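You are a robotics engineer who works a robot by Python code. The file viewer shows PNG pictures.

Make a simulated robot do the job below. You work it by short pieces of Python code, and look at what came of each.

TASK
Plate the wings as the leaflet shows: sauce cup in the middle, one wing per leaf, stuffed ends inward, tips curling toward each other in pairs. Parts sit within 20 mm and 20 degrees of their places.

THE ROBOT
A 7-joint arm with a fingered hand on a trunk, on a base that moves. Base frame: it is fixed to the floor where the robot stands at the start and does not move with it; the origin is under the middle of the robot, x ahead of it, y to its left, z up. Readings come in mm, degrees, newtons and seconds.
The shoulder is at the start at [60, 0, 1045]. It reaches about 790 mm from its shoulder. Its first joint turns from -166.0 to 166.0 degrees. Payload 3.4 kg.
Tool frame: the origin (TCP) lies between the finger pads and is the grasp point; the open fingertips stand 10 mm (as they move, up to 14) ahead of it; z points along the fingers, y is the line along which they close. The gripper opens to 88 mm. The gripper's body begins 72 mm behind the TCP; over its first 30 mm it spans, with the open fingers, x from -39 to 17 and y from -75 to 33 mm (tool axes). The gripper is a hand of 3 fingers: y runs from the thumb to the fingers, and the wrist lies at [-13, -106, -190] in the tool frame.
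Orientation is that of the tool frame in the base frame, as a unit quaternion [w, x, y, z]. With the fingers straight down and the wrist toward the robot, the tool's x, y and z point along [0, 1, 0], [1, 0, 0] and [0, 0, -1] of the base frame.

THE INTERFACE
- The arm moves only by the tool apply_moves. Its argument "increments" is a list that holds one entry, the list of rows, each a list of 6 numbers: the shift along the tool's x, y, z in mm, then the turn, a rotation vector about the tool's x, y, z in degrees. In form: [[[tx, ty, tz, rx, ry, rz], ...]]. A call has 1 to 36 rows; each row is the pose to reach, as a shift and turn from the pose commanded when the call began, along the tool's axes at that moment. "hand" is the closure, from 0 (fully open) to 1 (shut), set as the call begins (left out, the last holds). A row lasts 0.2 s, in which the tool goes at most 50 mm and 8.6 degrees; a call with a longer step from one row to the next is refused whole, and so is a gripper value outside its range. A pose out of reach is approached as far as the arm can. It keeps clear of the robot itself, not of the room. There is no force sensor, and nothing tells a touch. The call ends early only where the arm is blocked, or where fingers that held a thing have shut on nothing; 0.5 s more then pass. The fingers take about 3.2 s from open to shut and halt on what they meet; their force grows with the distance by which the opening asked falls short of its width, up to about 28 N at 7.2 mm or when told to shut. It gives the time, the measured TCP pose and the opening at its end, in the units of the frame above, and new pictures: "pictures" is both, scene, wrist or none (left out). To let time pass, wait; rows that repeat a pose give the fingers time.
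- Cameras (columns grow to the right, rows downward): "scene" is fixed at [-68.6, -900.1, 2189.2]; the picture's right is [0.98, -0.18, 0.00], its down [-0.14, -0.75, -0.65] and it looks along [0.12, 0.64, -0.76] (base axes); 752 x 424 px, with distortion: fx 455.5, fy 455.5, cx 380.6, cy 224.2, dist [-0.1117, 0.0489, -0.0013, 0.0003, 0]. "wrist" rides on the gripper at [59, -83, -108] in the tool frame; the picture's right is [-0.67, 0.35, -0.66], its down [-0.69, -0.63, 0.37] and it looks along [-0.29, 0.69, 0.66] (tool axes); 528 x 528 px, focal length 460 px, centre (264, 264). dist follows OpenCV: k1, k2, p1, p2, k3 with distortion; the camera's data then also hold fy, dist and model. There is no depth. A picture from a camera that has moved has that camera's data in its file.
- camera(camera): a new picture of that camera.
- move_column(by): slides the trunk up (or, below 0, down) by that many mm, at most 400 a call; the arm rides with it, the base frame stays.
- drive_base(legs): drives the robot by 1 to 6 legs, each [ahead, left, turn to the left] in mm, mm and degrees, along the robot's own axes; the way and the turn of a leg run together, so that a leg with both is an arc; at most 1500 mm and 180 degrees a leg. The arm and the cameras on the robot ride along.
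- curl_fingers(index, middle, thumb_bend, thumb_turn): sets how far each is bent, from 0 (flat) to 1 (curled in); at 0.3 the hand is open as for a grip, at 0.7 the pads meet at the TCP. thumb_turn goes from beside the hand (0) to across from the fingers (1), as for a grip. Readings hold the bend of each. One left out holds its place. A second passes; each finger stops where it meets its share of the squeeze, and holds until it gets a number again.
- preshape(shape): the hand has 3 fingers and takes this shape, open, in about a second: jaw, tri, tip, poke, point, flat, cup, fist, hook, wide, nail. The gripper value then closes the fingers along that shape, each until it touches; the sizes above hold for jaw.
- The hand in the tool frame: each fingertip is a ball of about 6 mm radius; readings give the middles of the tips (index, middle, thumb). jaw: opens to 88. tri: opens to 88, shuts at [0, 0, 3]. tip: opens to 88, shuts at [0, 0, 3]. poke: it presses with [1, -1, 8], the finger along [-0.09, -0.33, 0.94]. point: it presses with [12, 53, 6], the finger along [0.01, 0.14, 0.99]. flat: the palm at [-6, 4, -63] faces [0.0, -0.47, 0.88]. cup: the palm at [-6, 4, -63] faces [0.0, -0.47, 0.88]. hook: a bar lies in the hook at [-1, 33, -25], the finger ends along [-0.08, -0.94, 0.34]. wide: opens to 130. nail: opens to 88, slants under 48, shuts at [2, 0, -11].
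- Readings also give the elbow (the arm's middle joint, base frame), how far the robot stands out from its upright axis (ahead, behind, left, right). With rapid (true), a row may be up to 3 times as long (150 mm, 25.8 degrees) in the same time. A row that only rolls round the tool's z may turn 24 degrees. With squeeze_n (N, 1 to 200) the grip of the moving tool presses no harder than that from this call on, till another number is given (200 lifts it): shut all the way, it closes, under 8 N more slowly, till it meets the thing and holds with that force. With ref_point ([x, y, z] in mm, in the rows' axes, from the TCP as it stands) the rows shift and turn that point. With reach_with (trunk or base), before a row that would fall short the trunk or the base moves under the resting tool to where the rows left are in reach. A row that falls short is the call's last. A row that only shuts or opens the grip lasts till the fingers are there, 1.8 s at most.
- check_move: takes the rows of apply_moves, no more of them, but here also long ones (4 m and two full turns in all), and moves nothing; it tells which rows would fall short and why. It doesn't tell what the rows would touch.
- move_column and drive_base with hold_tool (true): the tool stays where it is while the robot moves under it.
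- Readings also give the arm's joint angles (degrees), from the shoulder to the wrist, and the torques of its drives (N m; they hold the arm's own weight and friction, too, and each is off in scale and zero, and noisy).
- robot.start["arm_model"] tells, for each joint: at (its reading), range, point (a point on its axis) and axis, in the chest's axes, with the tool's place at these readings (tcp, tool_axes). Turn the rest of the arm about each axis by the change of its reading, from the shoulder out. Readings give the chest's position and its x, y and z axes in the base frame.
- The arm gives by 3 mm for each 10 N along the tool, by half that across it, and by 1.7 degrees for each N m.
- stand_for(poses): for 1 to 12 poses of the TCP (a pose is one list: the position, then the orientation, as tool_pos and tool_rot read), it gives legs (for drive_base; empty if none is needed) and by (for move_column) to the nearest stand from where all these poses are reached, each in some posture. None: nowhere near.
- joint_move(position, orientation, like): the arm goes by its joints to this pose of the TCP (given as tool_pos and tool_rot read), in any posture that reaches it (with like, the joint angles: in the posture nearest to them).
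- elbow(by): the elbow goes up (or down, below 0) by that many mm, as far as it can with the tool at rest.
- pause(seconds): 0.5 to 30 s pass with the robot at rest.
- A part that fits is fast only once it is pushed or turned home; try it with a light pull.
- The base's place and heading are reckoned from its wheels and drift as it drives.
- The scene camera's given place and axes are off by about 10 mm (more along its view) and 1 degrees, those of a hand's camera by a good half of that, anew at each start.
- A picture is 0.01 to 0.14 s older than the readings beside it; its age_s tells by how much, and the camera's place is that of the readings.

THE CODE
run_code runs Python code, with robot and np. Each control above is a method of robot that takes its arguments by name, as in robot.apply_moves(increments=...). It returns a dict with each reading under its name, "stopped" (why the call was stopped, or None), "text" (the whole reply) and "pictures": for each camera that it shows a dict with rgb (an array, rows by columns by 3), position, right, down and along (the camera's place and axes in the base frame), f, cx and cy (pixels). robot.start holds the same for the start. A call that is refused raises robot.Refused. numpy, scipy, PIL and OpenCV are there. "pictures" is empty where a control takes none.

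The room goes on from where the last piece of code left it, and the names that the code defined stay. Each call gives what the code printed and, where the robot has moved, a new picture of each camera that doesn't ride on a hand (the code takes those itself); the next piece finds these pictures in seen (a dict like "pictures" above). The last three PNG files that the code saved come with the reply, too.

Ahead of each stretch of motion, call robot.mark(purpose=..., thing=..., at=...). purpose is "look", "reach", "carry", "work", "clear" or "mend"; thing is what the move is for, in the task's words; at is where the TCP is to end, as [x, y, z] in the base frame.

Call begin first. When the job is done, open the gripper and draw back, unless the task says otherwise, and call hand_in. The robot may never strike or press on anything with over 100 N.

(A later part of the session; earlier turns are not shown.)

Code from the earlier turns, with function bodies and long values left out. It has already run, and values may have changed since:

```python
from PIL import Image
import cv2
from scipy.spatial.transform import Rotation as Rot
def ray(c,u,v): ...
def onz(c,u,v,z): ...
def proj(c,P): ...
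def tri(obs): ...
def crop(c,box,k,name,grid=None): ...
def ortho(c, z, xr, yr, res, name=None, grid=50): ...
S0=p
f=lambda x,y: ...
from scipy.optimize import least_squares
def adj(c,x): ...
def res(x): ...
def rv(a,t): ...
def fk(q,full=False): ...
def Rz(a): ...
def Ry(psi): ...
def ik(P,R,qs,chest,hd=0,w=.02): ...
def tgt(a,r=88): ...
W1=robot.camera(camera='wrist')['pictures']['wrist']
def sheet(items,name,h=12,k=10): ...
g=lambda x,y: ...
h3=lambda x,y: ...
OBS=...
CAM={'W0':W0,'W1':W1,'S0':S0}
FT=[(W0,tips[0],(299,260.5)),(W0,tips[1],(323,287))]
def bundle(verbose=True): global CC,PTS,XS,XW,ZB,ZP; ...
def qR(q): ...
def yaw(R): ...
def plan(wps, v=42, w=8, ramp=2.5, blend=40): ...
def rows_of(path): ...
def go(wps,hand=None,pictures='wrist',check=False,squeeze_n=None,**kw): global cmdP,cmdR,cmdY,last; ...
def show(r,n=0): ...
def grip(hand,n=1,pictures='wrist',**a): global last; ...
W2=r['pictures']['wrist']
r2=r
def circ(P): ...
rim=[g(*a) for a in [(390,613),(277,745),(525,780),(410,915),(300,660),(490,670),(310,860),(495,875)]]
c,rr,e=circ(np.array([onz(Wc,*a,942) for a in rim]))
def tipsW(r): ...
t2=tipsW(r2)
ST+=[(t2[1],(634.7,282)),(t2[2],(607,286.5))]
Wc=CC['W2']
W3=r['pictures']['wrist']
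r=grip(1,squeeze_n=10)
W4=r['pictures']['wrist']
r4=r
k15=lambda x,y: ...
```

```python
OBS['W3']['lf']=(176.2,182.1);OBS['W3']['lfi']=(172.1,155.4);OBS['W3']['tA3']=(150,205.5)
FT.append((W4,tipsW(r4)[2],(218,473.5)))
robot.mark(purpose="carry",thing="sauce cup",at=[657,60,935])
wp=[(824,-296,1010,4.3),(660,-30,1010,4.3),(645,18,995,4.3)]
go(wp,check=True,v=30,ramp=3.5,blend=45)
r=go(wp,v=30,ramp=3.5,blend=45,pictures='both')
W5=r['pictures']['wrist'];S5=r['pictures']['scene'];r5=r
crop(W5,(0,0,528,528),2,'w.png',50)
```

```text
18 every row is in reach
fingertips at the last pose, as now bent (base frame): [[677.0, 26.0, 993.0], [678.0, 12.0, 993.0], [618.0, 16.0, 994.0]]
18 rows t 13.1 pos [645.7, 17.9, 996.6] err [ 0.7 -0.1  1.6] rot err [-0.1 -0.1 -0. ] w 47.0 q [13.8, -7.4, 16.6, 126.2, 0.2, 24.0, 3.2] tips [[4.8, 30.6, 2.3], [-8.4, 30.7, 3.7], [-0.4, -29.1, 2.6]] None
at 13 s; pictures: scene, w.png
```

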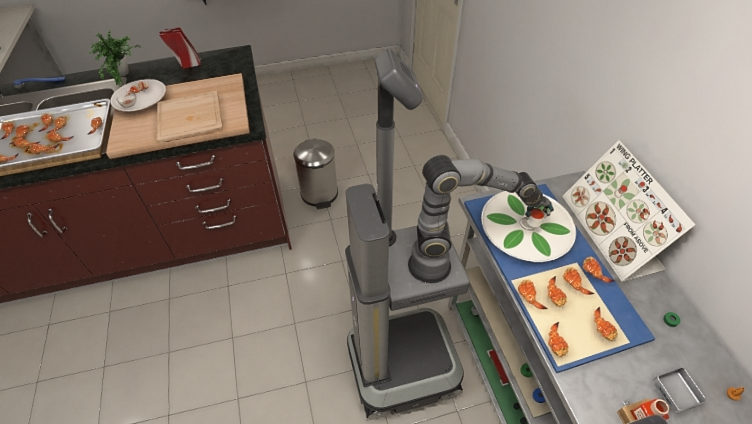

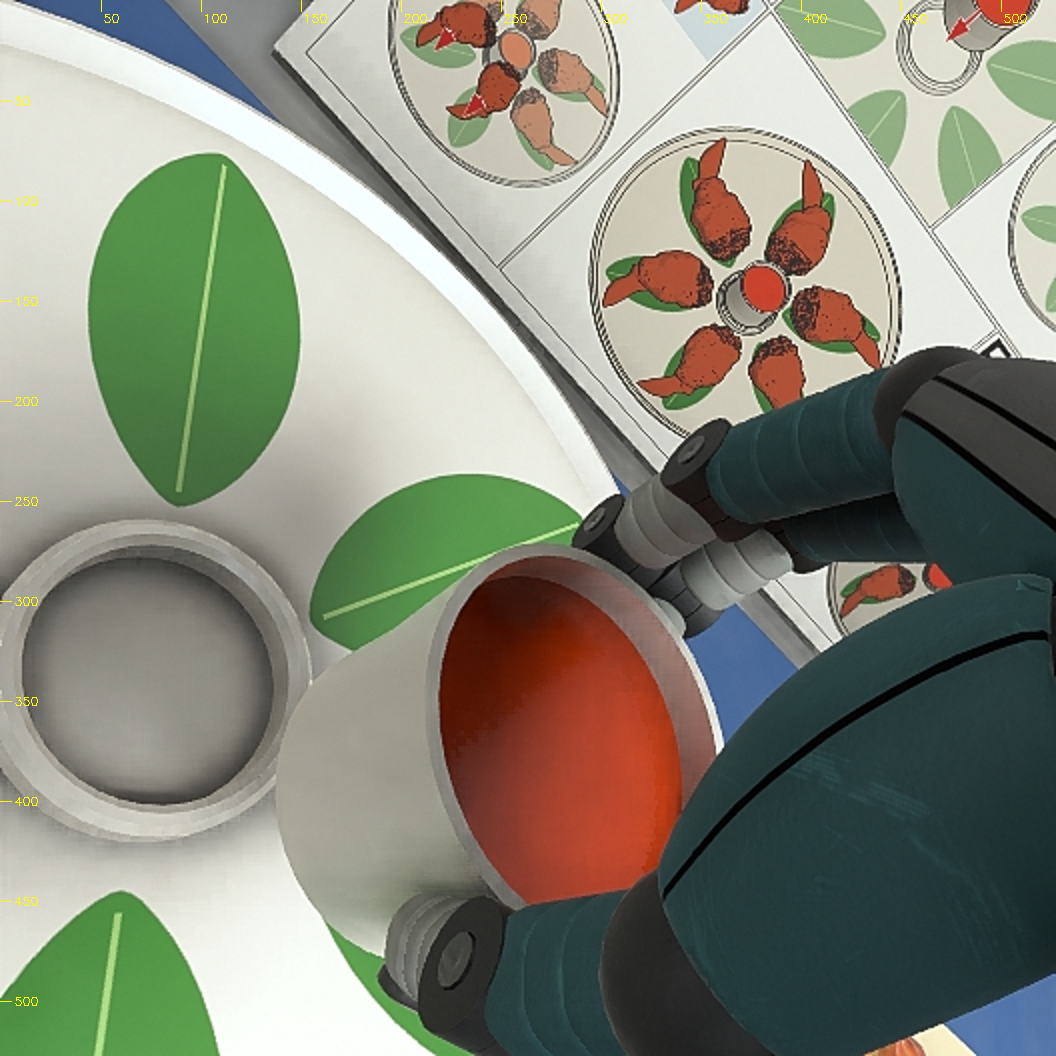

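```python
from scipy import ndimage as ndi
CAM['W5']=W5
OBS['W5']={'Lo120':g(226,155),'Li120':g(178,506),'Li60':g(313,623),'Li300':g(121,890),'lfl':g(275,47)}
OBS['S0']['lfl']=f(451,303)
def leaves(c,z,res=.5):
    xr,yr=(470,850),(-130,250)
    a=ortho(c,z,xr,yr,res,grid=0).astype(float)
    gr=a[...,1]-(a[...,0]+a[...,2])/2
    m=ndi.binary_fill_holes(ndi.binary_closing(gr>33,iterations=3));lab,n=ndi.label(m);out=[]
    for i in range(1,n+1):
        I,J=np.nonzero(lab==i)
        if len(I)*res*res>1500:
            P=np.c_[xr[1]-I*res,yr[1]-J*res];w,v=np.linalg.eigh(np.cov(P.T));out.append((P.mean(0),len(I)*res*res,np.degrees(np.arctan2(v[0,1],-v[1,1]))%180))
    return out
ls=leaves(CC['S0'],904);lw=leaves(adj(W5,XW),904)
for a in ls+lw: print(a)
print(np.mean([a[0] for a in ls],0))
k=min(ls,key=lambda a:np.linalg.norm(a[0]-(740,117)));OBS['S0']['Lc120']=tuple(proj(CC['S0'],np.r_[k[0],904]))
k=min(lw,key=lambda a:np.linalg.norm(a[0]-(740,117)));OBS['W5']['Lc120']=tuple(proj(adj(W5,XW),np.r_[k[0],904]))
bundle()
Wc=CC['W5']
inn=[g(*a) for a in [(140,557),(22,670),(274,685),(160,805),(55,592),(235,595),(240,772),(65,768)]]
outr=[g(*a) for a in [(140,519),(311,670),(150,842),(30,556),(255,560),(35,802),(250,802)]]
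print('ring in',circ(np.array([onz(Wc,*a,ZP) for a in inn])),'out',circ(np.array([onz(Wc,*a,ZP) for a in outr])))
rim=[g(*a) for a in [(545,544),(426,700),(450,597),(640,586),(700,675),(445,815),(498,905),(722,745)]]
dz=r5['tool_pos'][2]-927.3
print('cup rim',circ(np.array([onz(Wc,*a,PTS['cup'][2]+dz) for a in rim])),'base',circ(np.array([onz(Wc,*g(*a),ZB+dz) for a in [(276,790),(286,722),(308,680),(286,860),(325,922)]])))
ortho(Wc,ZP,(560,850),(-60,200),.3,'a.png',20)
```

```text
(array([747.5,  17.7]), 4345.0, np.float64(64.93336850584042))
(array([737.8, 116.4]), 4329.75, np.float64(125.40433042963784))
(array([667.1, -39.9]), 4428.75, np.float64(5.655545886437977))
(array([647.8, 158. ]), 4351.75, np.float64(5.633814599314491))
(array([576.9,   1.4]), 4484.5, np.float64(125.65864179466223))
(array([567.3, 100.7]), 4402.5, np.float64(65.48955442438127))
(array([750.6,  23.1]), 2811.5, np.float64(69.0403971117219))
(array([740.4, 113.3]), 4667.0, np.float64(125.18923790581364))
[657.4  59.1]
XS [-11.5, 5.49, 2.16, -0.33, 0.2, 0.53] XW [0.12, -2.91, 12.58, 0.24, -0.44, 0.43] ZB 894.85277061623 2.2708441176236076 ZP 938.4732563996677 7.169812282396037 rms 7.3442335058174475 max 86.02223761511937
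  Lc120 [710.4 105.6 938.3] [6.3 2.1 7.2]
  Li120 [671.5  77.8 938.4] [4.6 1.4 7.2]
  Li300 [615.   38.3 938.3] [2.3 1.8 7.2]
  Li60 [674.3  43.4 938.7] [4.7 1.7 7.2]
  Lo120 [748.8 133.  938.7] [8.1 3.2 7.2]
  cup [ 827.3 -297.4  940.2] [1.6 1.1 1.9]
  lf [ 895.3 -237.7  886.8] [2.5 1.1 2.7]
  lfi [ 897.1 -228.6  893.8] [2.7 1.2 2.8]
  lfl [870.6 181.9 882.9] [5.5 2.9 4.4]
  mfr [ 883.  -462.2  894.8] [2.6 1.6 2.3]
  pfl [ 770.2 -136.7  894.9] [2.5 1.6 2.3]
  pfr [ 797.7 -455.6  894.9] [2.1 1.5 2.3]
  pnl [ 511.1 -160.6  894.9] [1.8 1.9 2.3]
  pnr [ 539.7 -479.5  894.8] [1.7 1.8 2.3]
  tA1 [ 584.  -291.3  903.9] [1.5 1.2 2.5]
  tA2 [ 764.9 -270.8  902.8] [2.4 1.1 2.6]
  tA3 [ 861.4 -238.5  902.6] [2.1 1.1 2.5]
  tB1 [ 599.8 -341.9  903.3] [1.5 1.2 2.5]
  tB2 [ 663.3 -178.   903.9] [2.1 1.4 2.7]
  tB3 [ 756.4 -320.   903.3] [2.3 1.1 2.6]
  W0 [0.97, -2.1, 0.86, -0.31, 0.01, -0.02]
  W1 [0.39, -0.05, 0.01, -0.01, 0.05, 0.05]
  W2 [-0.99, -0.35, 0.04, 0.04, -0.05, 0.02]
  W3 [1.05, 0.36, 0.24, -0.04, 0.08, 0.01]
  W5 [-0.54, 0.4, -0.3, 0.05, -0.07, -0.03]
ring in (array([644.7,  57.7]), np.float64(22.032349352796217), np.float64(0.2565971878230015)) out (array([645.9,  58.1]), np.float64(29.04517935853599), np.float64(0.4008372251586326))
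cup rim (array([646.9,  16.1]), np.float64(28.09492317578765), np.float64(0.1750059586952363)) base (array([650.2,  13.8]), np.float64(28.242531059932894), np.float64(0.14943688386864953))
at 13 s; pictures: a.png
```

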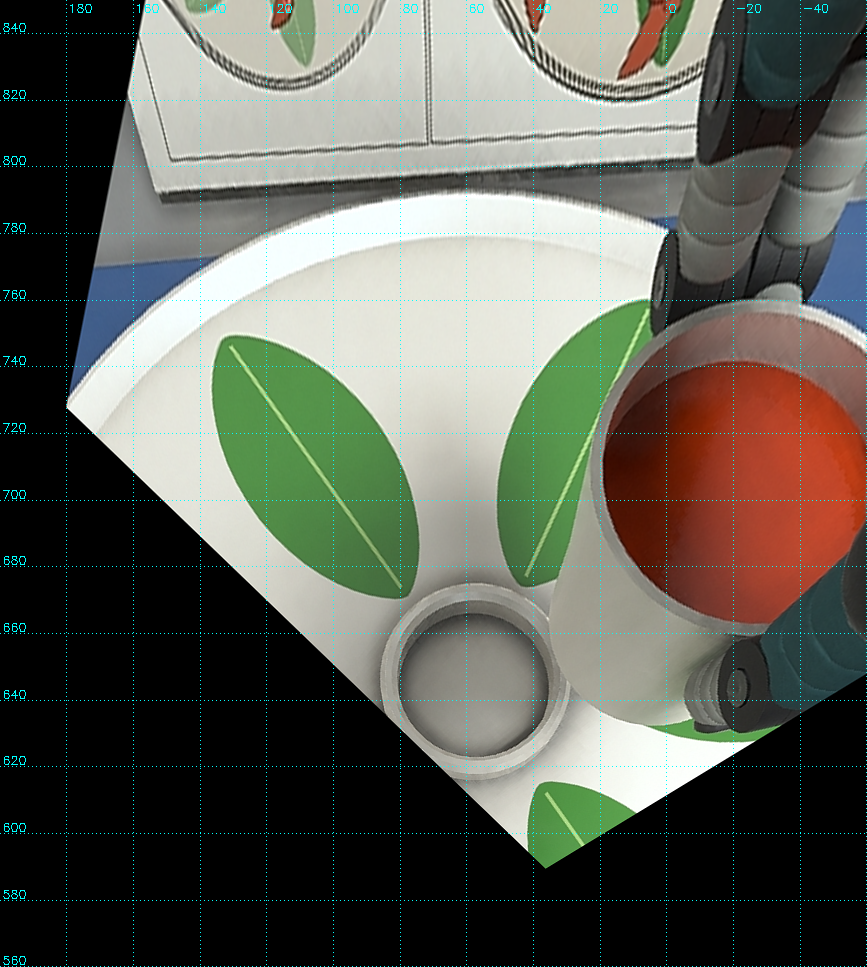

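```python
_ls=least_squares
import scipy.optimize as so
def least_squares(fn,x0,**k):
    k.pop('loss',None);k.pop('f_scale',None);return so.least_squares(fn,x0,**k)
bundle()
def resid():
    for c in OBS: print(c,{k:np.round(proj(CC[c],PTS[k])-OBS[c][k],1).tolist() for k in OBS[c] if k in PTS})
resid()
Wc=CC['W5']
print('ring in',circ(np.array([onz(Wc,*a,ZP) for a in inn])),'out',circ(np.array([onz(Wc,*a,ZP) for a in outr])))
print('cup rim',circ(np.array([onz(Wc,*a,PTS['cup'][2]+dz) for a in rim])))
for d in (0,3,6): print('base',d,circ(np.array([onz(Wc,*g(*a),ZB+dz+d) for a in [(276,790),(286,722),(308,680),(286,860),(325,922)]])))
ortho(Wc,ZP,(560,850),(-60,200),.3,'a.png',20)
```

```text
XS [-16.55, -12.37, -16.16, -0.24, 0.35, 2.04] XW [0.5, 0.15, 16.19, 0.99, -0.83, -0.69] ZB 892.1228798272265 2.170223873143215 ZP 961.9423618906446 2.1664667819049677 rms 6.5632155267406525 max 62.988068905947046
  Lc120 [685.1  96.4 960.4] [1.9 1.3 2.2]
  Li120 [652.5  72.5 961.9] [1.6 1.1 2.2]
  Li300 [609.1  37.3 959.5] [1.2 1.1 2.2]
  Li60 [656.7  44.3 961.8] [1.6 1.1 2.2]
  Lo120 [705.2 118.3 966.1] [2.2 1.5 2.2]
  cup [ 831.  -298.4  936.1] [1.5 1.  1.8]
  lf [ 899.1 -237.   881.1] [2.4 1.  2.6]
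  lfi [ 898.6 -227.9  890.3] [2.6 1.1 2.7]
  lfl [901.  200.7 849.2] [4.7 2.9 4.2]
  mfr [ 883.2 -465.2  891.8] [2.5 1.5 2.2]
  pfl [ 770.7 -136.6  892. ] [2.2 1.4 2.2]
  pfr [ 799.7 -456.7  892. ] [2.1 1.4 2.2]
  pnl [ 511.8 -160.1  892.3] [1.6 1.6 2.2]
  pnr [ 537.7 -479.8  892.5] [1.6 1.6 2.2]
  tA1 [ 583.3 -292.9  903.5] [1.4 1.  2.4]
  tA2 [ 767.4 -271.2  898.6] [2.4 1.  2.6]
  tA3 [ 863.1 -238.6  899. ] [2.  1.  2.4]
  tB1 [ 599.3 -343.2  902.8] [1.5 1.1 2.4]
  tB2 [ 662.7 -179.1  902.2] [2.  1.3 2.6]
  tB3 [ 758.7 -320.8  899.4] [2.3 1.  2.5]
  W0 [3.06, -3.44, -2.93, -1.07, 0.05, 1.1]
  W1 [0.67, 0.03, -1.19, -0.4, 0.28, 0.73]
  W2 [-1.28, -1.41, 0.35, 0.12, -0.04, 0.07]
  W3 [0.83, -0.62, 0.08, 0.02, 0.07, 0.03]
  W5 [-0.47, 3.26, 1.58, 0.41, -0.37, -1.03]
W0 {'pfl': [-0.4, 0.5], 'pnl': [-0.5, -1.1], 'pnr': [-1.2, 0.1], 'lf': [-0.6, 0.0], 'tA1': [1.1, -0.2], 'tA2': [-0.3, -0.1], 'tA3': [-0.2, -0.2], 'tB2': [0.4, 0.5], 'tB3': [-0.0, 0.1], 'tB1': [0.9, -0.3], 'mfr': [1.2, 1.1], 'cup': [0.3, 0.5], 'lfi': [-0.6, -0.3]}
W1 {'pfl': [1.1, -0.8], 'pfr': [-0.1, 1.1], 'lf': [0.0, 0.8], 'tA1': [-1.0, -0.4], 'tA2': [0.3, 0.0], 'tA3': [0.2, 0.5], 'tB2': [-0.2, -1.1], 'tB3': [0.0, 0.1], 'tB1': [-0.9, -0.0], 'cup': [1.6, 0.6], 'lfi': [0.0, 0.1]}
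S0 {'pnl': [0.3, 2.6], 'pfl': [-1.4, 0.3], 'pnr': [0.7, 0.6], 'pfr': [0.7, -1.4], 'lf': [-1.2, -0.9], 'mfr': [-0.1, -1.5], 'tA1': [0.5, 1.3], 'tA2': [-0.2, 0.0], 'tB2': [-0.4, 1.3], 'tB3': [0.1, -0.2], 'tB1': [0.6, 0.6], 'cup': [-0.2, -0.6], 'Li60': [-2.9, 1.4], 'Lo120': [25.2, 6.9], 'Li120': [2.6, -2.3], 'Li300': [-13.5, -9.3], 'lfl': [-0.3, 2.8], 'Lc120': [-10.2, -2.4]}
W2 {'cup': [-0.6, -0.3], 'lf': [0.5, -0.6], 'tA3': [0.1, 0.3], 'lfi': [-0.1, 0.2]}
W3 {'lf': [0.1, 0.3], 'lfi': [0.3, -0.1], 'tA3': [-0.1, -0.3]}
W5 {'Lo120': [-6.6, 1.4], 'Li120': [-0.4, 0.5], 'Li60': [0.5, -0.4], 'Li300': [2.6, 0.2], 'lfl': [0.2, -1.1], 'Lc120': [2.5, -0.6]}
ring in (array([631.5,  55.2]), np.float64(17.990924741223946), np.float64(0.20938618954551494)) out (array([632.5,  55.5]), np.float64(23.69920568267587), np.float64(0.32078857056109866))
cup rim (array([648.4,  13. ]), np.float64(27.78854154189795), np.float64(0.14980353542831992))
base 0 (array([651.,  11.]), np.float64(27.566660181996337), np.float64(0.14100779436579014))
base 3 (array([649.2,  12.2]), np.float64(26.934441005105878), np.float64(0.13777389402743873))
base 6 (array([647.4,  13.4]), np.float64(26.302221828216748), np.float64(0.1345399936892281))
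at 13 s; pictures: a.png
```

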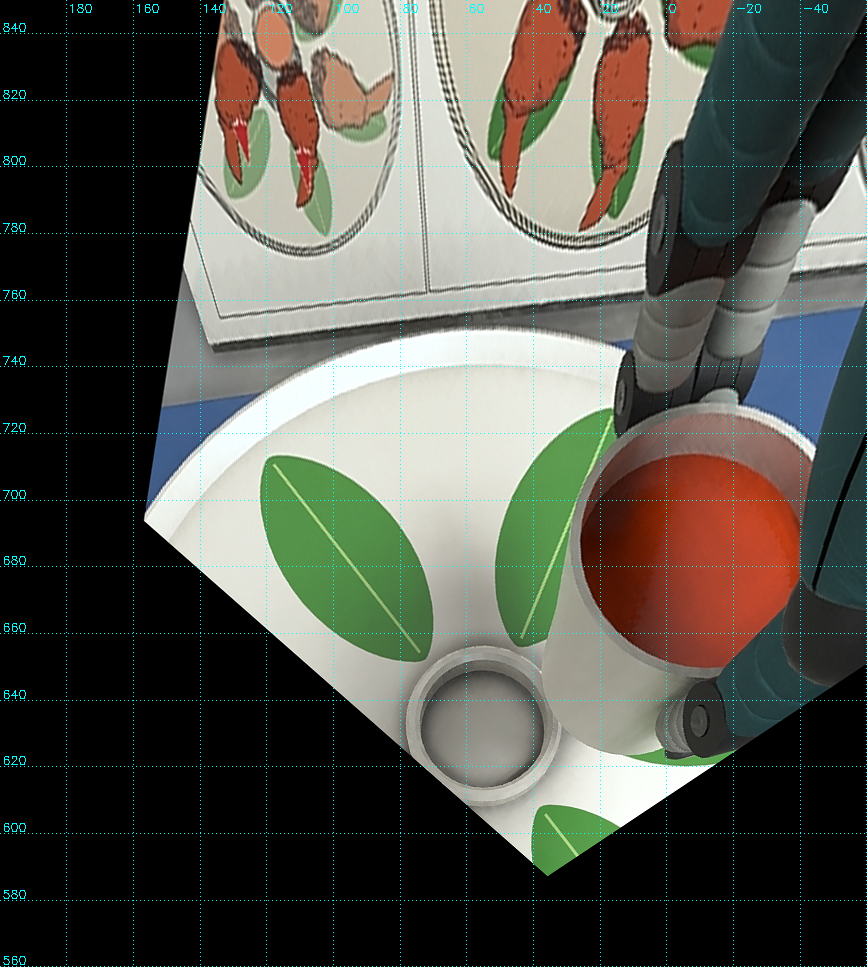

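```python
old={k:OBS['S0'].pop(k) for k in list(OBS['S0']) if k[:2] in('Lo','Li')}
for k,v in old.items(): OBS['S0'][k[:2]+str((int(k[2:])+60)%360)]=v
bundle();resid()
Wc=CC['W5']
print('ring in',circ(np.array([onz(Wc,*a,ZP) for a in inn])),'out',circ(np.array([onz(Wc,*a,ZP) for a in outr])))
print('veins',(onz(Wc,*g(179,492),ZP)+onz(Wc,*g(119,913),ZP))/2)
print('cup rim',circ(np.array([onz(Wc,*a,PTS['cup'][2]+dz) for a in rim])))
for d in (0,3,6): print('base',d,circ(np.array([onz(Wc,*g(*a),ZB+dz+d) for a in [(276,790),(286,722),(308,680),(286,860),(325,922)]])))
ortho(Wc,ZP,(560,850),(-60,200),.3,'a.png',20)
```

```text
XS [-9.8, 2.7, 0.82, -0.62, 0.04, 0.15] XW [-0.25, -3.16, 12.03, 0.21, -0.31, 0.2] ZB 895.7220793834668 2.1561124909818195 ZP 908.1868847548774 2.2365142808388363 rms 0.4721005185698832 max 2.4061154408487555
  Lc120 [737.5 112.2 908.2] [2.  1.4 2.3]
  Li120 [691.4  79.1 908.3] [1.7 1.2 2.3]
  Li300 [624.   31.8 908.1] [1.3 1.2 2.2]
  Li60 [695.2  37.7 908.2] [1.6 1.2 2.2]
  Lo120 [784.3 144.9 908.1] [2.5 1.7 2.3]
  cup [ 826.6 -297.1  940.9] [1.5 1.  1.8]
  lf [ 894.1 -237.6  887.6] [2.4 1.  2.5]
  lfi [ 896.2 -228.5  894.3] [2.6 1.1 2.6]
  lfl [862.2 178.4 889.5] [4.  2.3 3.3]
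  mfr [ 883.7 -461.8  895.7] [2.5 1.5 2.2]
  pfl [ 768.1 -137.4  895.7] [2.2 1.4 2.2]
  pfr [ 798.1 -455.6  895.8] [2.  1.4 2.2]
  pnl [ 509.4 -162.   895.7] [1.6 1.6 2.2]
  pnr [ 540.5 -480.7  895.7] [1.6 1.6 2.2]
  tA1 [ 583.7 -292.   904.1] [1.4 1.  2.4]
  tA2 [ 764.  -270.9  903.5] [2.4 1.  2.6]
  tA3 [ 860.6 -238.4  903. ] [2.  1.  2.4]
  tB1 [ 599.7 -342.5  903.7] [1.5 1.1 2.4]
  tB2 [ 662.3 -178.6  904.1] [2.  1.3 2.6]
  tB3 [ 755.9 -320.1  904. ] [2.2 1.  2.5]
  W0 [1.24, -1.2, 1.39, -0.22, 0.01, -0.07]
  W1 [0.37, 0.0, -0.02, 0.02, 0.04, -0.01]
  W2 [-1.17, -0.31, -0.07, 0.03, -0.09, 0.02]
  W3 [0.92, 0.48, 0.26, -0.05, 0.08, 0.01]
  W5 [-0.19, -0.02, -0.22, 0.02, -0.01, 0.03]
W0 {'pfl': [-0.1, 0.2], 'pnl': [-0.1, -0.1], 'pnr': [0.3, -0.3], 'lf': [0.2, -0.0], 'tA1': [-0.0, -0.1], 'tA2': [-0.1, -0.1], 'tA3': [-0.1, -0.2], 'tB2': [0.1, -0.1], 'tB3': [0.0, 0.2], 'tB1': [-0.1, 0.2], 'mfr': [-0.0, 0.0], 'cup': [0.1, 0.4], 'lfi': [-0.2, 0.1]}
W1 {'pfl': [0.2, -0.1], 'pfr': [-0.2, 0.1], 'lf': [-0.0, 0.2], 'tA1': [0.0, 0.0], 'tA2': [0.0, 0.1], 'tA3': [-0.3, -0.1], 'tB2': [-0.2, 0.1], 'tB3': [-0.0, -0.1], 'tB1': [0.2, -0.1], 'cup': [0.6, -0.1], 'lfi': [-0.1, -0.2]}
S0 {'pnl': [0.0, 0.3], 'pfl': [-0.2, -0.2], 'pnr': [-0.4, 0.2], 'pfr': [0.1, 0.0], 'lf': [-0.1, -0.0], 'mfr': [0.0, -0.0], 'tA1': [0.0, -0.0], 'tA2': [0.0, -0.1], 'tB2': [0.3, 0.0], 'tB3': [0.0, -0.1], 'tB1': [-0.1, -0.2], 'cup': [0.1, -0.2], 'lfl': [-0.1, 0.4], 'Lc120': [0.2, -0.2], 'Li60': [0.1, 0.0], 'Lo120': [-0.6, -0.3], 'Li120': [0.8, 0.4], 'Li300': [-0.3, -0.2]}
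W2 {'cup': [-0.3, -0.0], 'lf': [-0.1, -0.3], 'tA3': [0.2, 0.2], 'lfi': [-0.1, 0.1]}
W3 {'lf': [0.1, 0.2], 'lfi': [0.2, -0.0], 'tA3': [-0.1, -0.1]}
W5 {'Lo120': [0.2, -0.0], 'Li120': [-0.3, 0.0], 'Li60': [-0.1, 0.0], 'Li300': [0.1, -0.0], 'lfl': [0.0, -0.1], 'Lc120': [-0.1, 0.1]}
ring in (array([659.5,  55. ]), np.float64(26.331489671238675), np.float64(0.2944284632780805)) out (array([661. ,  55.5]), np.float64(34.70509405119679), np.float64(0.4895698927319767))
veins [657.6  55.3 908.2]
cup rim (array([647.2,  16.2]), np.float64(28.23113485739812), np.float64(0.15807532880413533))
base 0 (array([650.3,  13.9]), np.float64(28.17299280702712), np.float64(0.1486088364119623))
base 3 (array([648.5,  15.2]), np.float64(27.538786630641656), np.float64(0.14526348213736545))
base 6 (array([646.7,  16.5]), np.float64(26.904580454268338), np.float64(0.14191812786264943))
at 13 s; pictures: a.png
```

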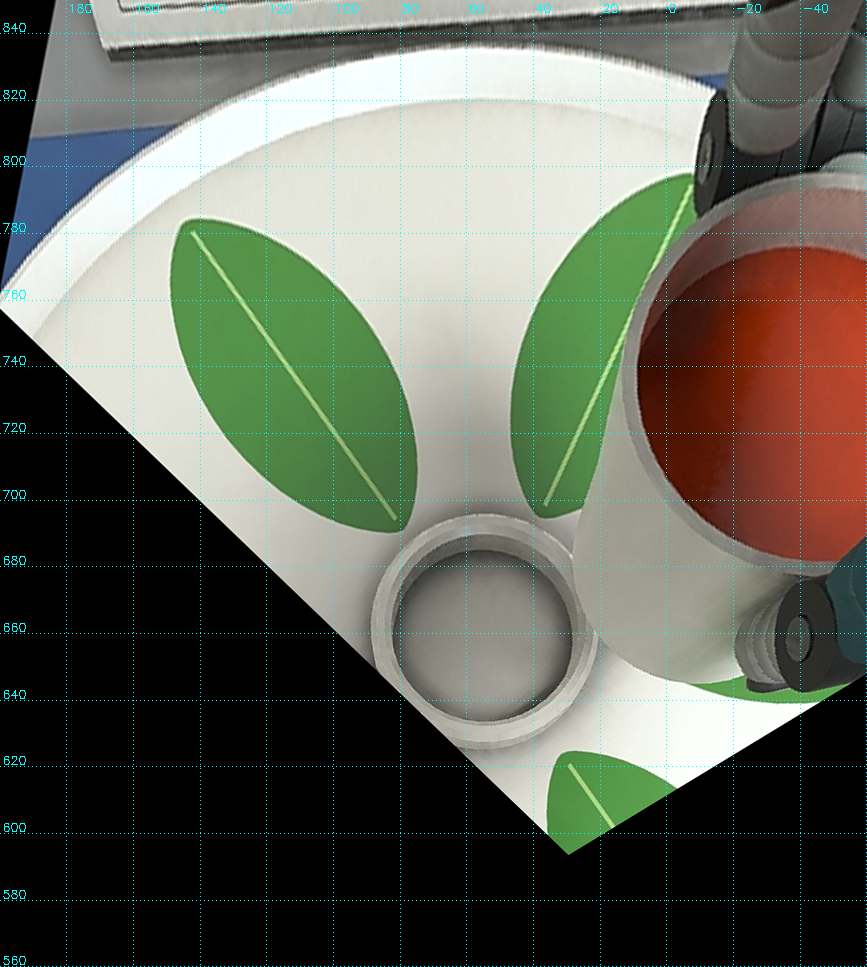

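```python
robot.mark(purpose="carry",thing="sauce cup",at=[656,57,939])
r=go([(654.8,57.2,982,4.3),(654.8,57.2,953,4.3)],v=20,blend=20)
W6=r['pictures']['wrist'];r6=r
crop(W6,(0,0,528,528),2,'w.png',50)
ortho(adj(W6,XW),ZP,(560,850),(-60,200),.3,'a.png',20)
```

```text
6 rows t 14.8 pos [655.9, 57.1, 953.7] err [ 1.1 -0.1  0.7] rot err [-0.1 -0.1 -0. ] w 47.0 q [13.9, 1.1, 24.8, 126.3, -23.4, 17.5, 30.8] tips [[4.8, 30.6, 2.3], [-8.4, 30.7, 3.7], [-0.4, -29.1, 2.6]] None
at 15 s; pictures: scene, w.png, a.png
```

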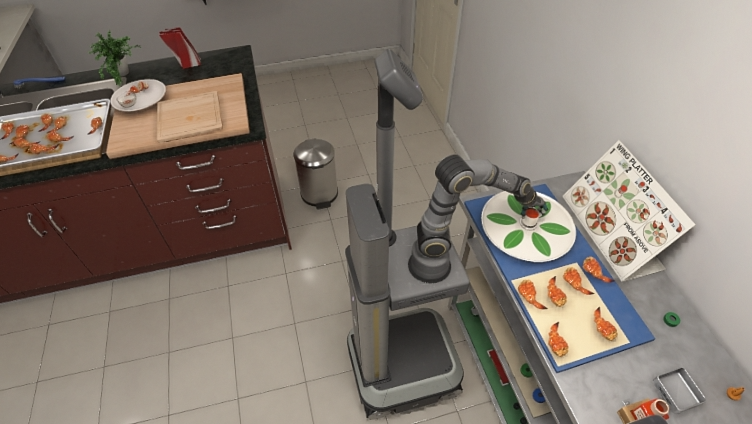

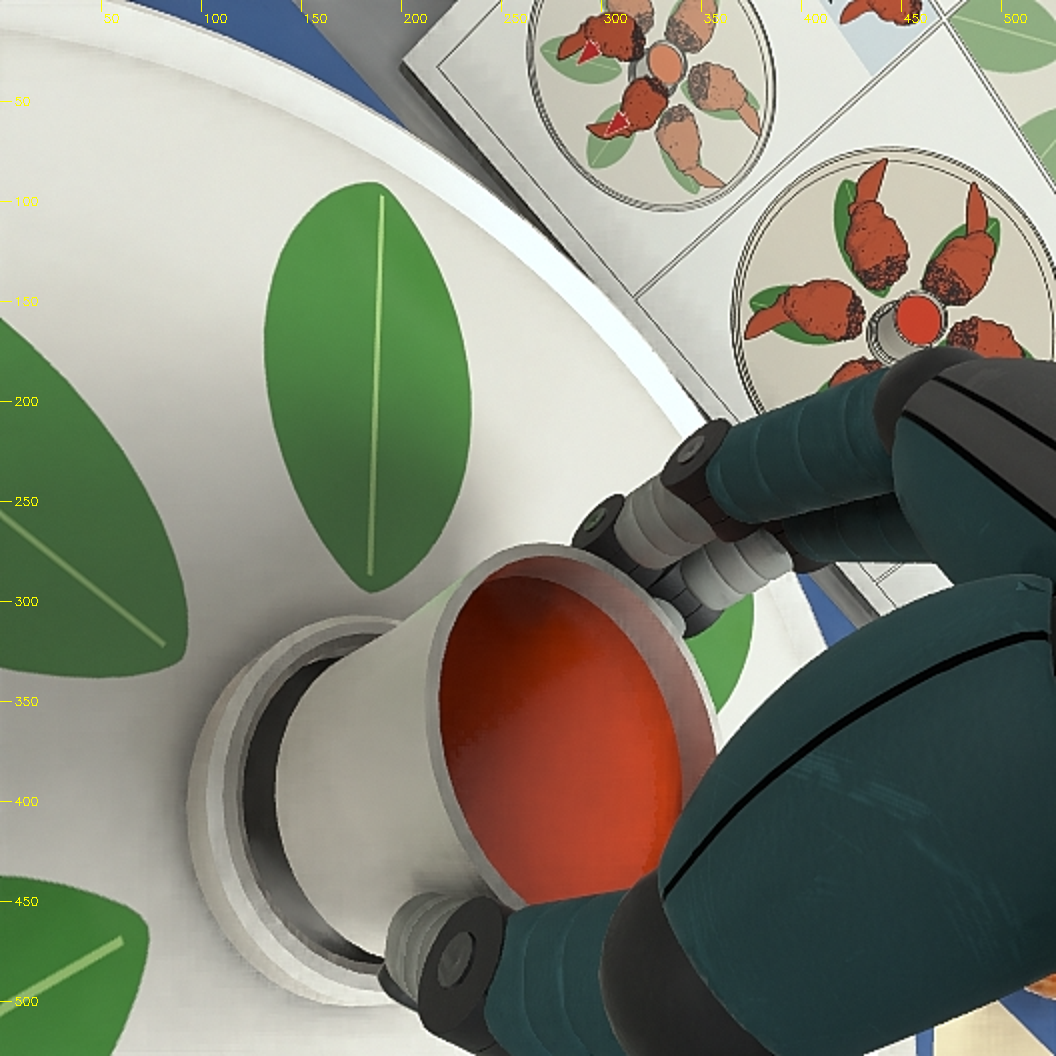

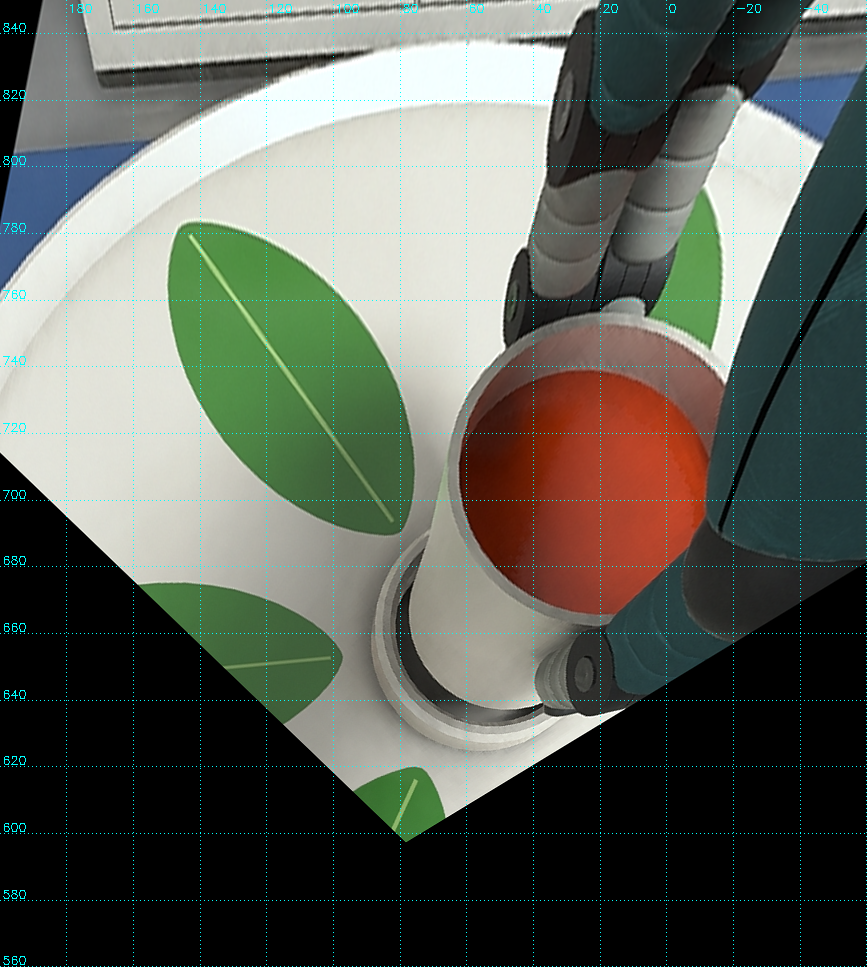

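```python
r=go([(654.1,57.9,948,4.3),(654.1,57.9,937,4.3)],v=6,blend=3,ramp=1.5)
W7=r['pictures']['wrist'];r7=r
print(r6['joint torques'],r7['joint torques'])
crop(W7,(0,0,528,528),2,'w.png',50)
ortho(adj(W7,XW),ZP,(560,850),(-60,200),.3,'a.png',20)
```

```text
4 rows t 15.9 pos [656.6, 58.9, 939.1] err [2.5 1.  2.1] rot err [-0.1 -0.1 -0.2] w 47.0 q [12.6, 3.4, 23.9, 127.3, -31.5, 15.2, 38.9] tips [[4.8, 30.6, 2.3], [-8.4, 30.7, 3.7], [-0.4, -29.1, 2.6]] None
[0.56, -6.63, 0.1, -4.13, -0.11, -0.53, 0.17] [-0.14, -6.05, 0.34, -3.77, -0.09, -0.45, 0.19]
at 16 s; pictures: scene, w.png, a.png
```

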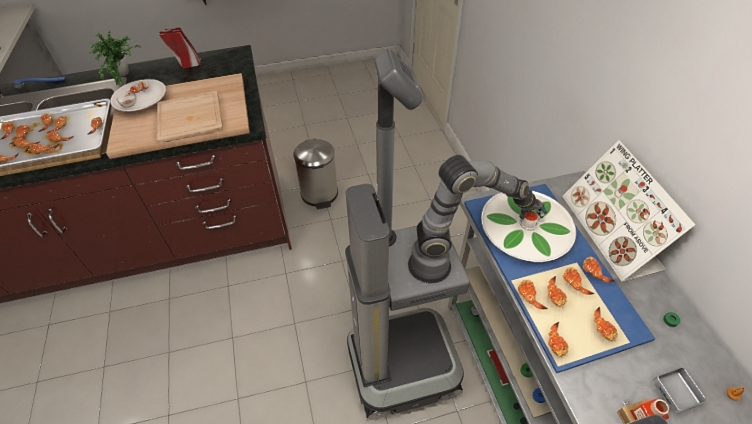

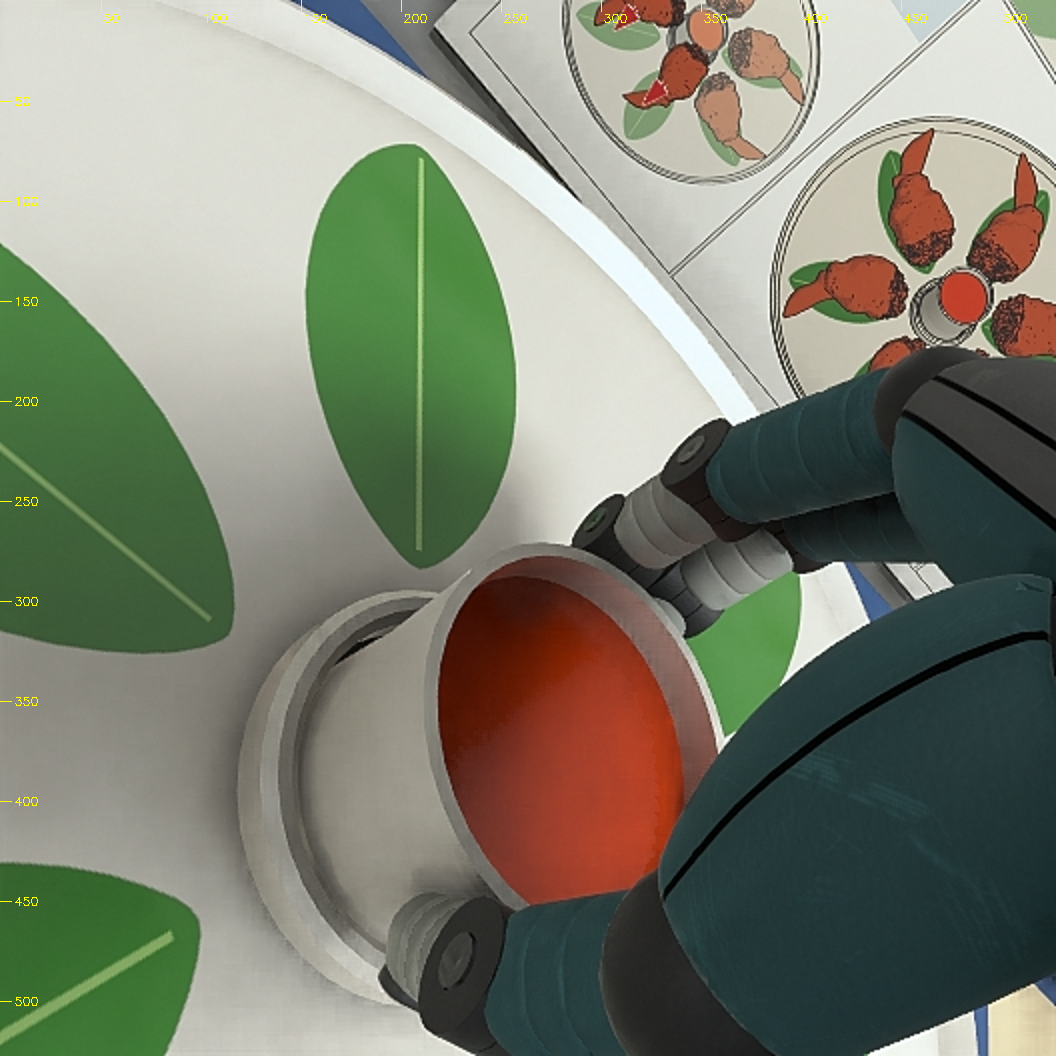

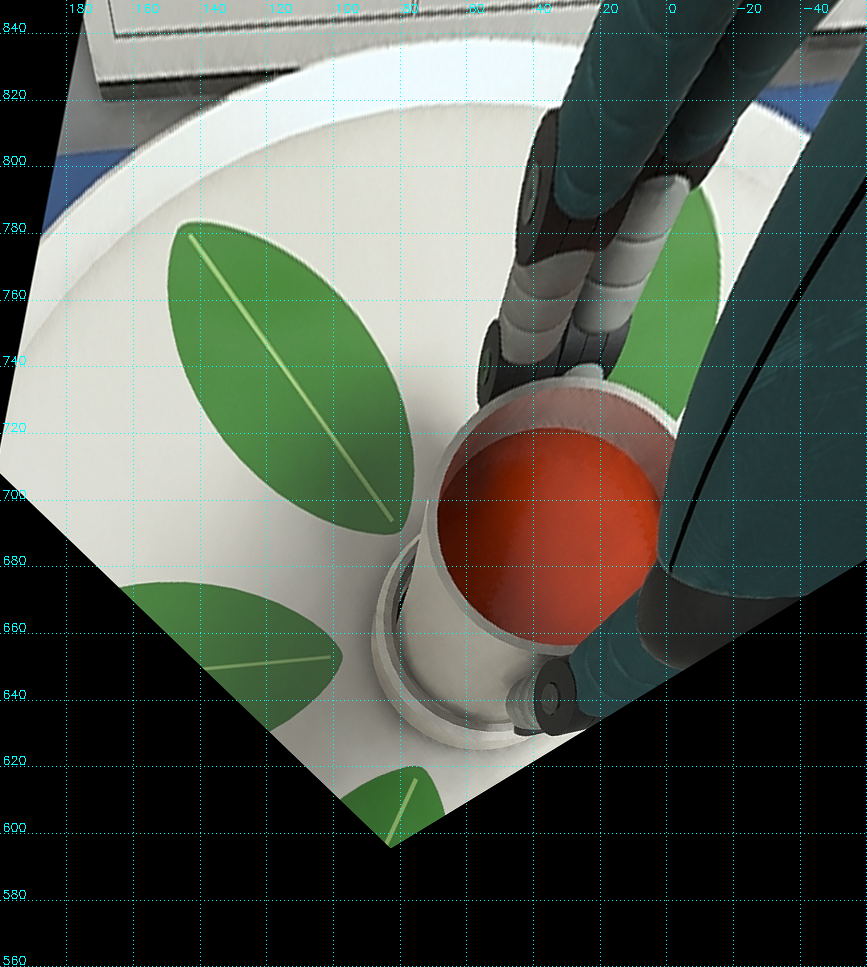

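```python
CAM['W6']=W6;CAM['W7']=W7
OBS['W5'].update({'Lv120i':g(179,492),'Lv120o':g(224,164),'lfli':g(307,53),'lfm':g(500,267)})
OBS['W6']={'Lv120i':g(370,576),'Lv120o':g(382,195),'lfli':g(438,67),'lfm':g(636,299),'Lv180i':g(165,645),'Lv240i':g(123,940),'Li180':g(183,659),'Li240':g(147,927),'Li120':g(370,593)}
OBS['W7']={'Lv120i':g(418.5,551),'Lv120o':g(421.5,158),'lfli':g(470,33),'lfm':g(671,274),'Lv180i':g(211,619),'Lv240i':g(173,935)}
sheet([(CAM[c],uv,c+k) for c in ('W5','W6','W7') for k,uv in OBS[c].items() if k[:2] in('Lv','lf')],'b.png')
bundle();
a1=lambda x,y:(140+x/10-.5,y/10-.5);a2=lambda x,y:(x/6-.5,y/6-.5)
pol=lambda r,a:np.array([r*np.cos(np.radians(a)),r*np.sin(np.radians(a))])
LO=[('W1',a1(990,108),pol(155.5,60)),('W1',a1(874,543),pol(155.5,0)),('W1',a1(470,638),pol(155.5,300)),('W1',a1(166,297),pol(155.5,240)),('W1',a1(576,194),pol(0,0)),('W2',a2(995,508),pol(155.5,0)),('W2',a2(448,640),pol(155.5,300)),('W2',a2(512,192),pol(41.3,300)),('W2',a2(674,154),pol(41.3,0))]
def lp(x,uv):
    R=Rz(x[3])@Rot.from_euler('y',-x[4],degrees=True).as_matrix()
    uv=np.asarray(uv);return x[:3]+x[5]*(uv[...,0:1]*(-R[:,1])+uv[...,1:2]*R[:,0])
o=so.least_squares(lambda x:np.concatenate([proj(CC[c],lp(x,q))-uv for c,uv,q in LO]),[930,-150,930,5,45,.3]);xl=o.x;print(o.x,o.fun)
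U,V=np.meshgrid(np.arange(-190,190,.5),np.arange(190,-190,-.5));ims=[]
for c in('W1','W2'):
    uv=proj(CC[c],lp(xl,np.stack([U,V],-1))).astype(np.float32);a=cv2.remap(CAM[c]['rgb'],uv[...,0],uv[...,1],cv2.INTER_CUBIC);ims.append(a)
LEAF=ims
b=np.hstack(ims).copy();b[20::40,::4]=(0,255,255);b[::4,20::40]=(0,255,255);Image.fromarray(b).save('a.png')
ims=[ortho(CC[c],ZB+14,(490,880),(-480,-100),.6,'t.png') is None or np.array(Image.open('t.png')) for c in('W0','W1','S0')]
Image.fromarray(np.hstack(ims)).save('w.png')
import os;os.remove('t.png')
```

```text
XS [-10.07, 2.5, 1.36, -0.65, 0.05, 0.11] XW [-0.25, -3.29, 11.93, 0.17, -0.32, 0.17] ZB 895.7096681409976 2.1501561198811405 ZP 907.0962117963527 1.7210189762038626 rms 0.43796913602770726 max 2.386585710881271
  Lc120 [738.  112.8 907.1] [1.7 1.  1.8]
  Li120 [691.7  79.6 907.2] [1.4 0.9 1.7]
  Li180 [654.1  96.9 907.1] [1.2 0.9 1.8]
  Li240 [620.   73.2 907.1] [1.1 0.9 1.8]
  Li300 [624.   32.1 907.1] [1.1 1.  1.7]
  Li60 [695.4  38.  907.1] [1.4 1.  1.7]
  Lo120 [784.9 145.6 907. ] [2.  1.2 1.8]
  Lv120i [694.7  81.9 907. ] [1.4 0.9 1.7]
  Lv120o [781.4 143.5 907.1] [2.  1.1 1.8]
  Lv180i [653.7 100.7 907.1] [1.2 0.9 1.8]
  Lv240i [616.8  74.8 907.1] [1.1 0.9 1.8]
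  cup [ 826.6 -297.1  940.8] [1.5 1.  1.8]
  lf [ 894.1 -237.6  887.4] [2.4 1.  2.5]
  lfi [ 896.2 -228.5  894.1] [2.6 1.1 2.6]
  lfl [862.6 179.1 888.6] [3.7 1.9 3.1]
  lfli [868.6 171.3 893.3] [4.5 1.6 2.9]
  lfm [874.7  71.6 894.5] [4.2 1.2 2.7]
  mfr [ 883.8 -461.8  895.7] [2.5 1.5 2.2]
  pfl [ 767.9 -137.5  895.7] [2.2 1.4 2.2]
  pfr [ 798.2 -455.7  895.8] [2.  1.4 2.2]
  pnl [ 509.3 -162.1  895.7] [1.6 1.5 2.2]
  pnr [ 540.6 -480.9  895.7] [1.6 1.5 2.2]
  tA1 [ 583.7 -292.1  904.1] [1.4 1.  2.4]
  tA2 [ 764.  -270.9  903.4] [2.4 1.  2.5]
  tA3 [ 860.6 -238.4  902.9] [2.  1.  2.4]
  tB1 [ 599.7 -342.6  903.7] [1.5 1.  2.4]
  tB2 [ 662.3 -178.6  904. ] [2.  1.2 2.6]
  tB3 [ 755.9 -320.1  904. ] [2.2 1.  2.5]
  W0 [1.29, -1.09, 1.48, -0.19, 0.02, -0.07]
  W1 [0.41, -0.03, 0.01, 0.03, 0.04, -0.01]
  W2 [-1.17, -0.3, -0.06, 0.03, -0.08, 0.02]
  W3 [0.91, 0.55, 0.27, -0.05, 0.08, 0.01]
  W5 [-0.58, -0.1, -0.33, 0.02, -0.04, 0.05]
  W6 [0.29, -0.07, 0.18, 0.02, -0.01, -0.03]
  W7 [0.09, 0.07, -0.13, -0.03, 0.03, 0.01]
[ 918.4 -152.3  943.     4.1   60.4    0.3] [ 0.1 -1.  -0.2  0.2  0.1  0.3  0.1  0.3  0.1  0.6  0.1 -0.  -0.6 -0.3  0.9  0.1 -0.6  0.1]
at 16 s; pictures: b.png, a.png, w.png
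```

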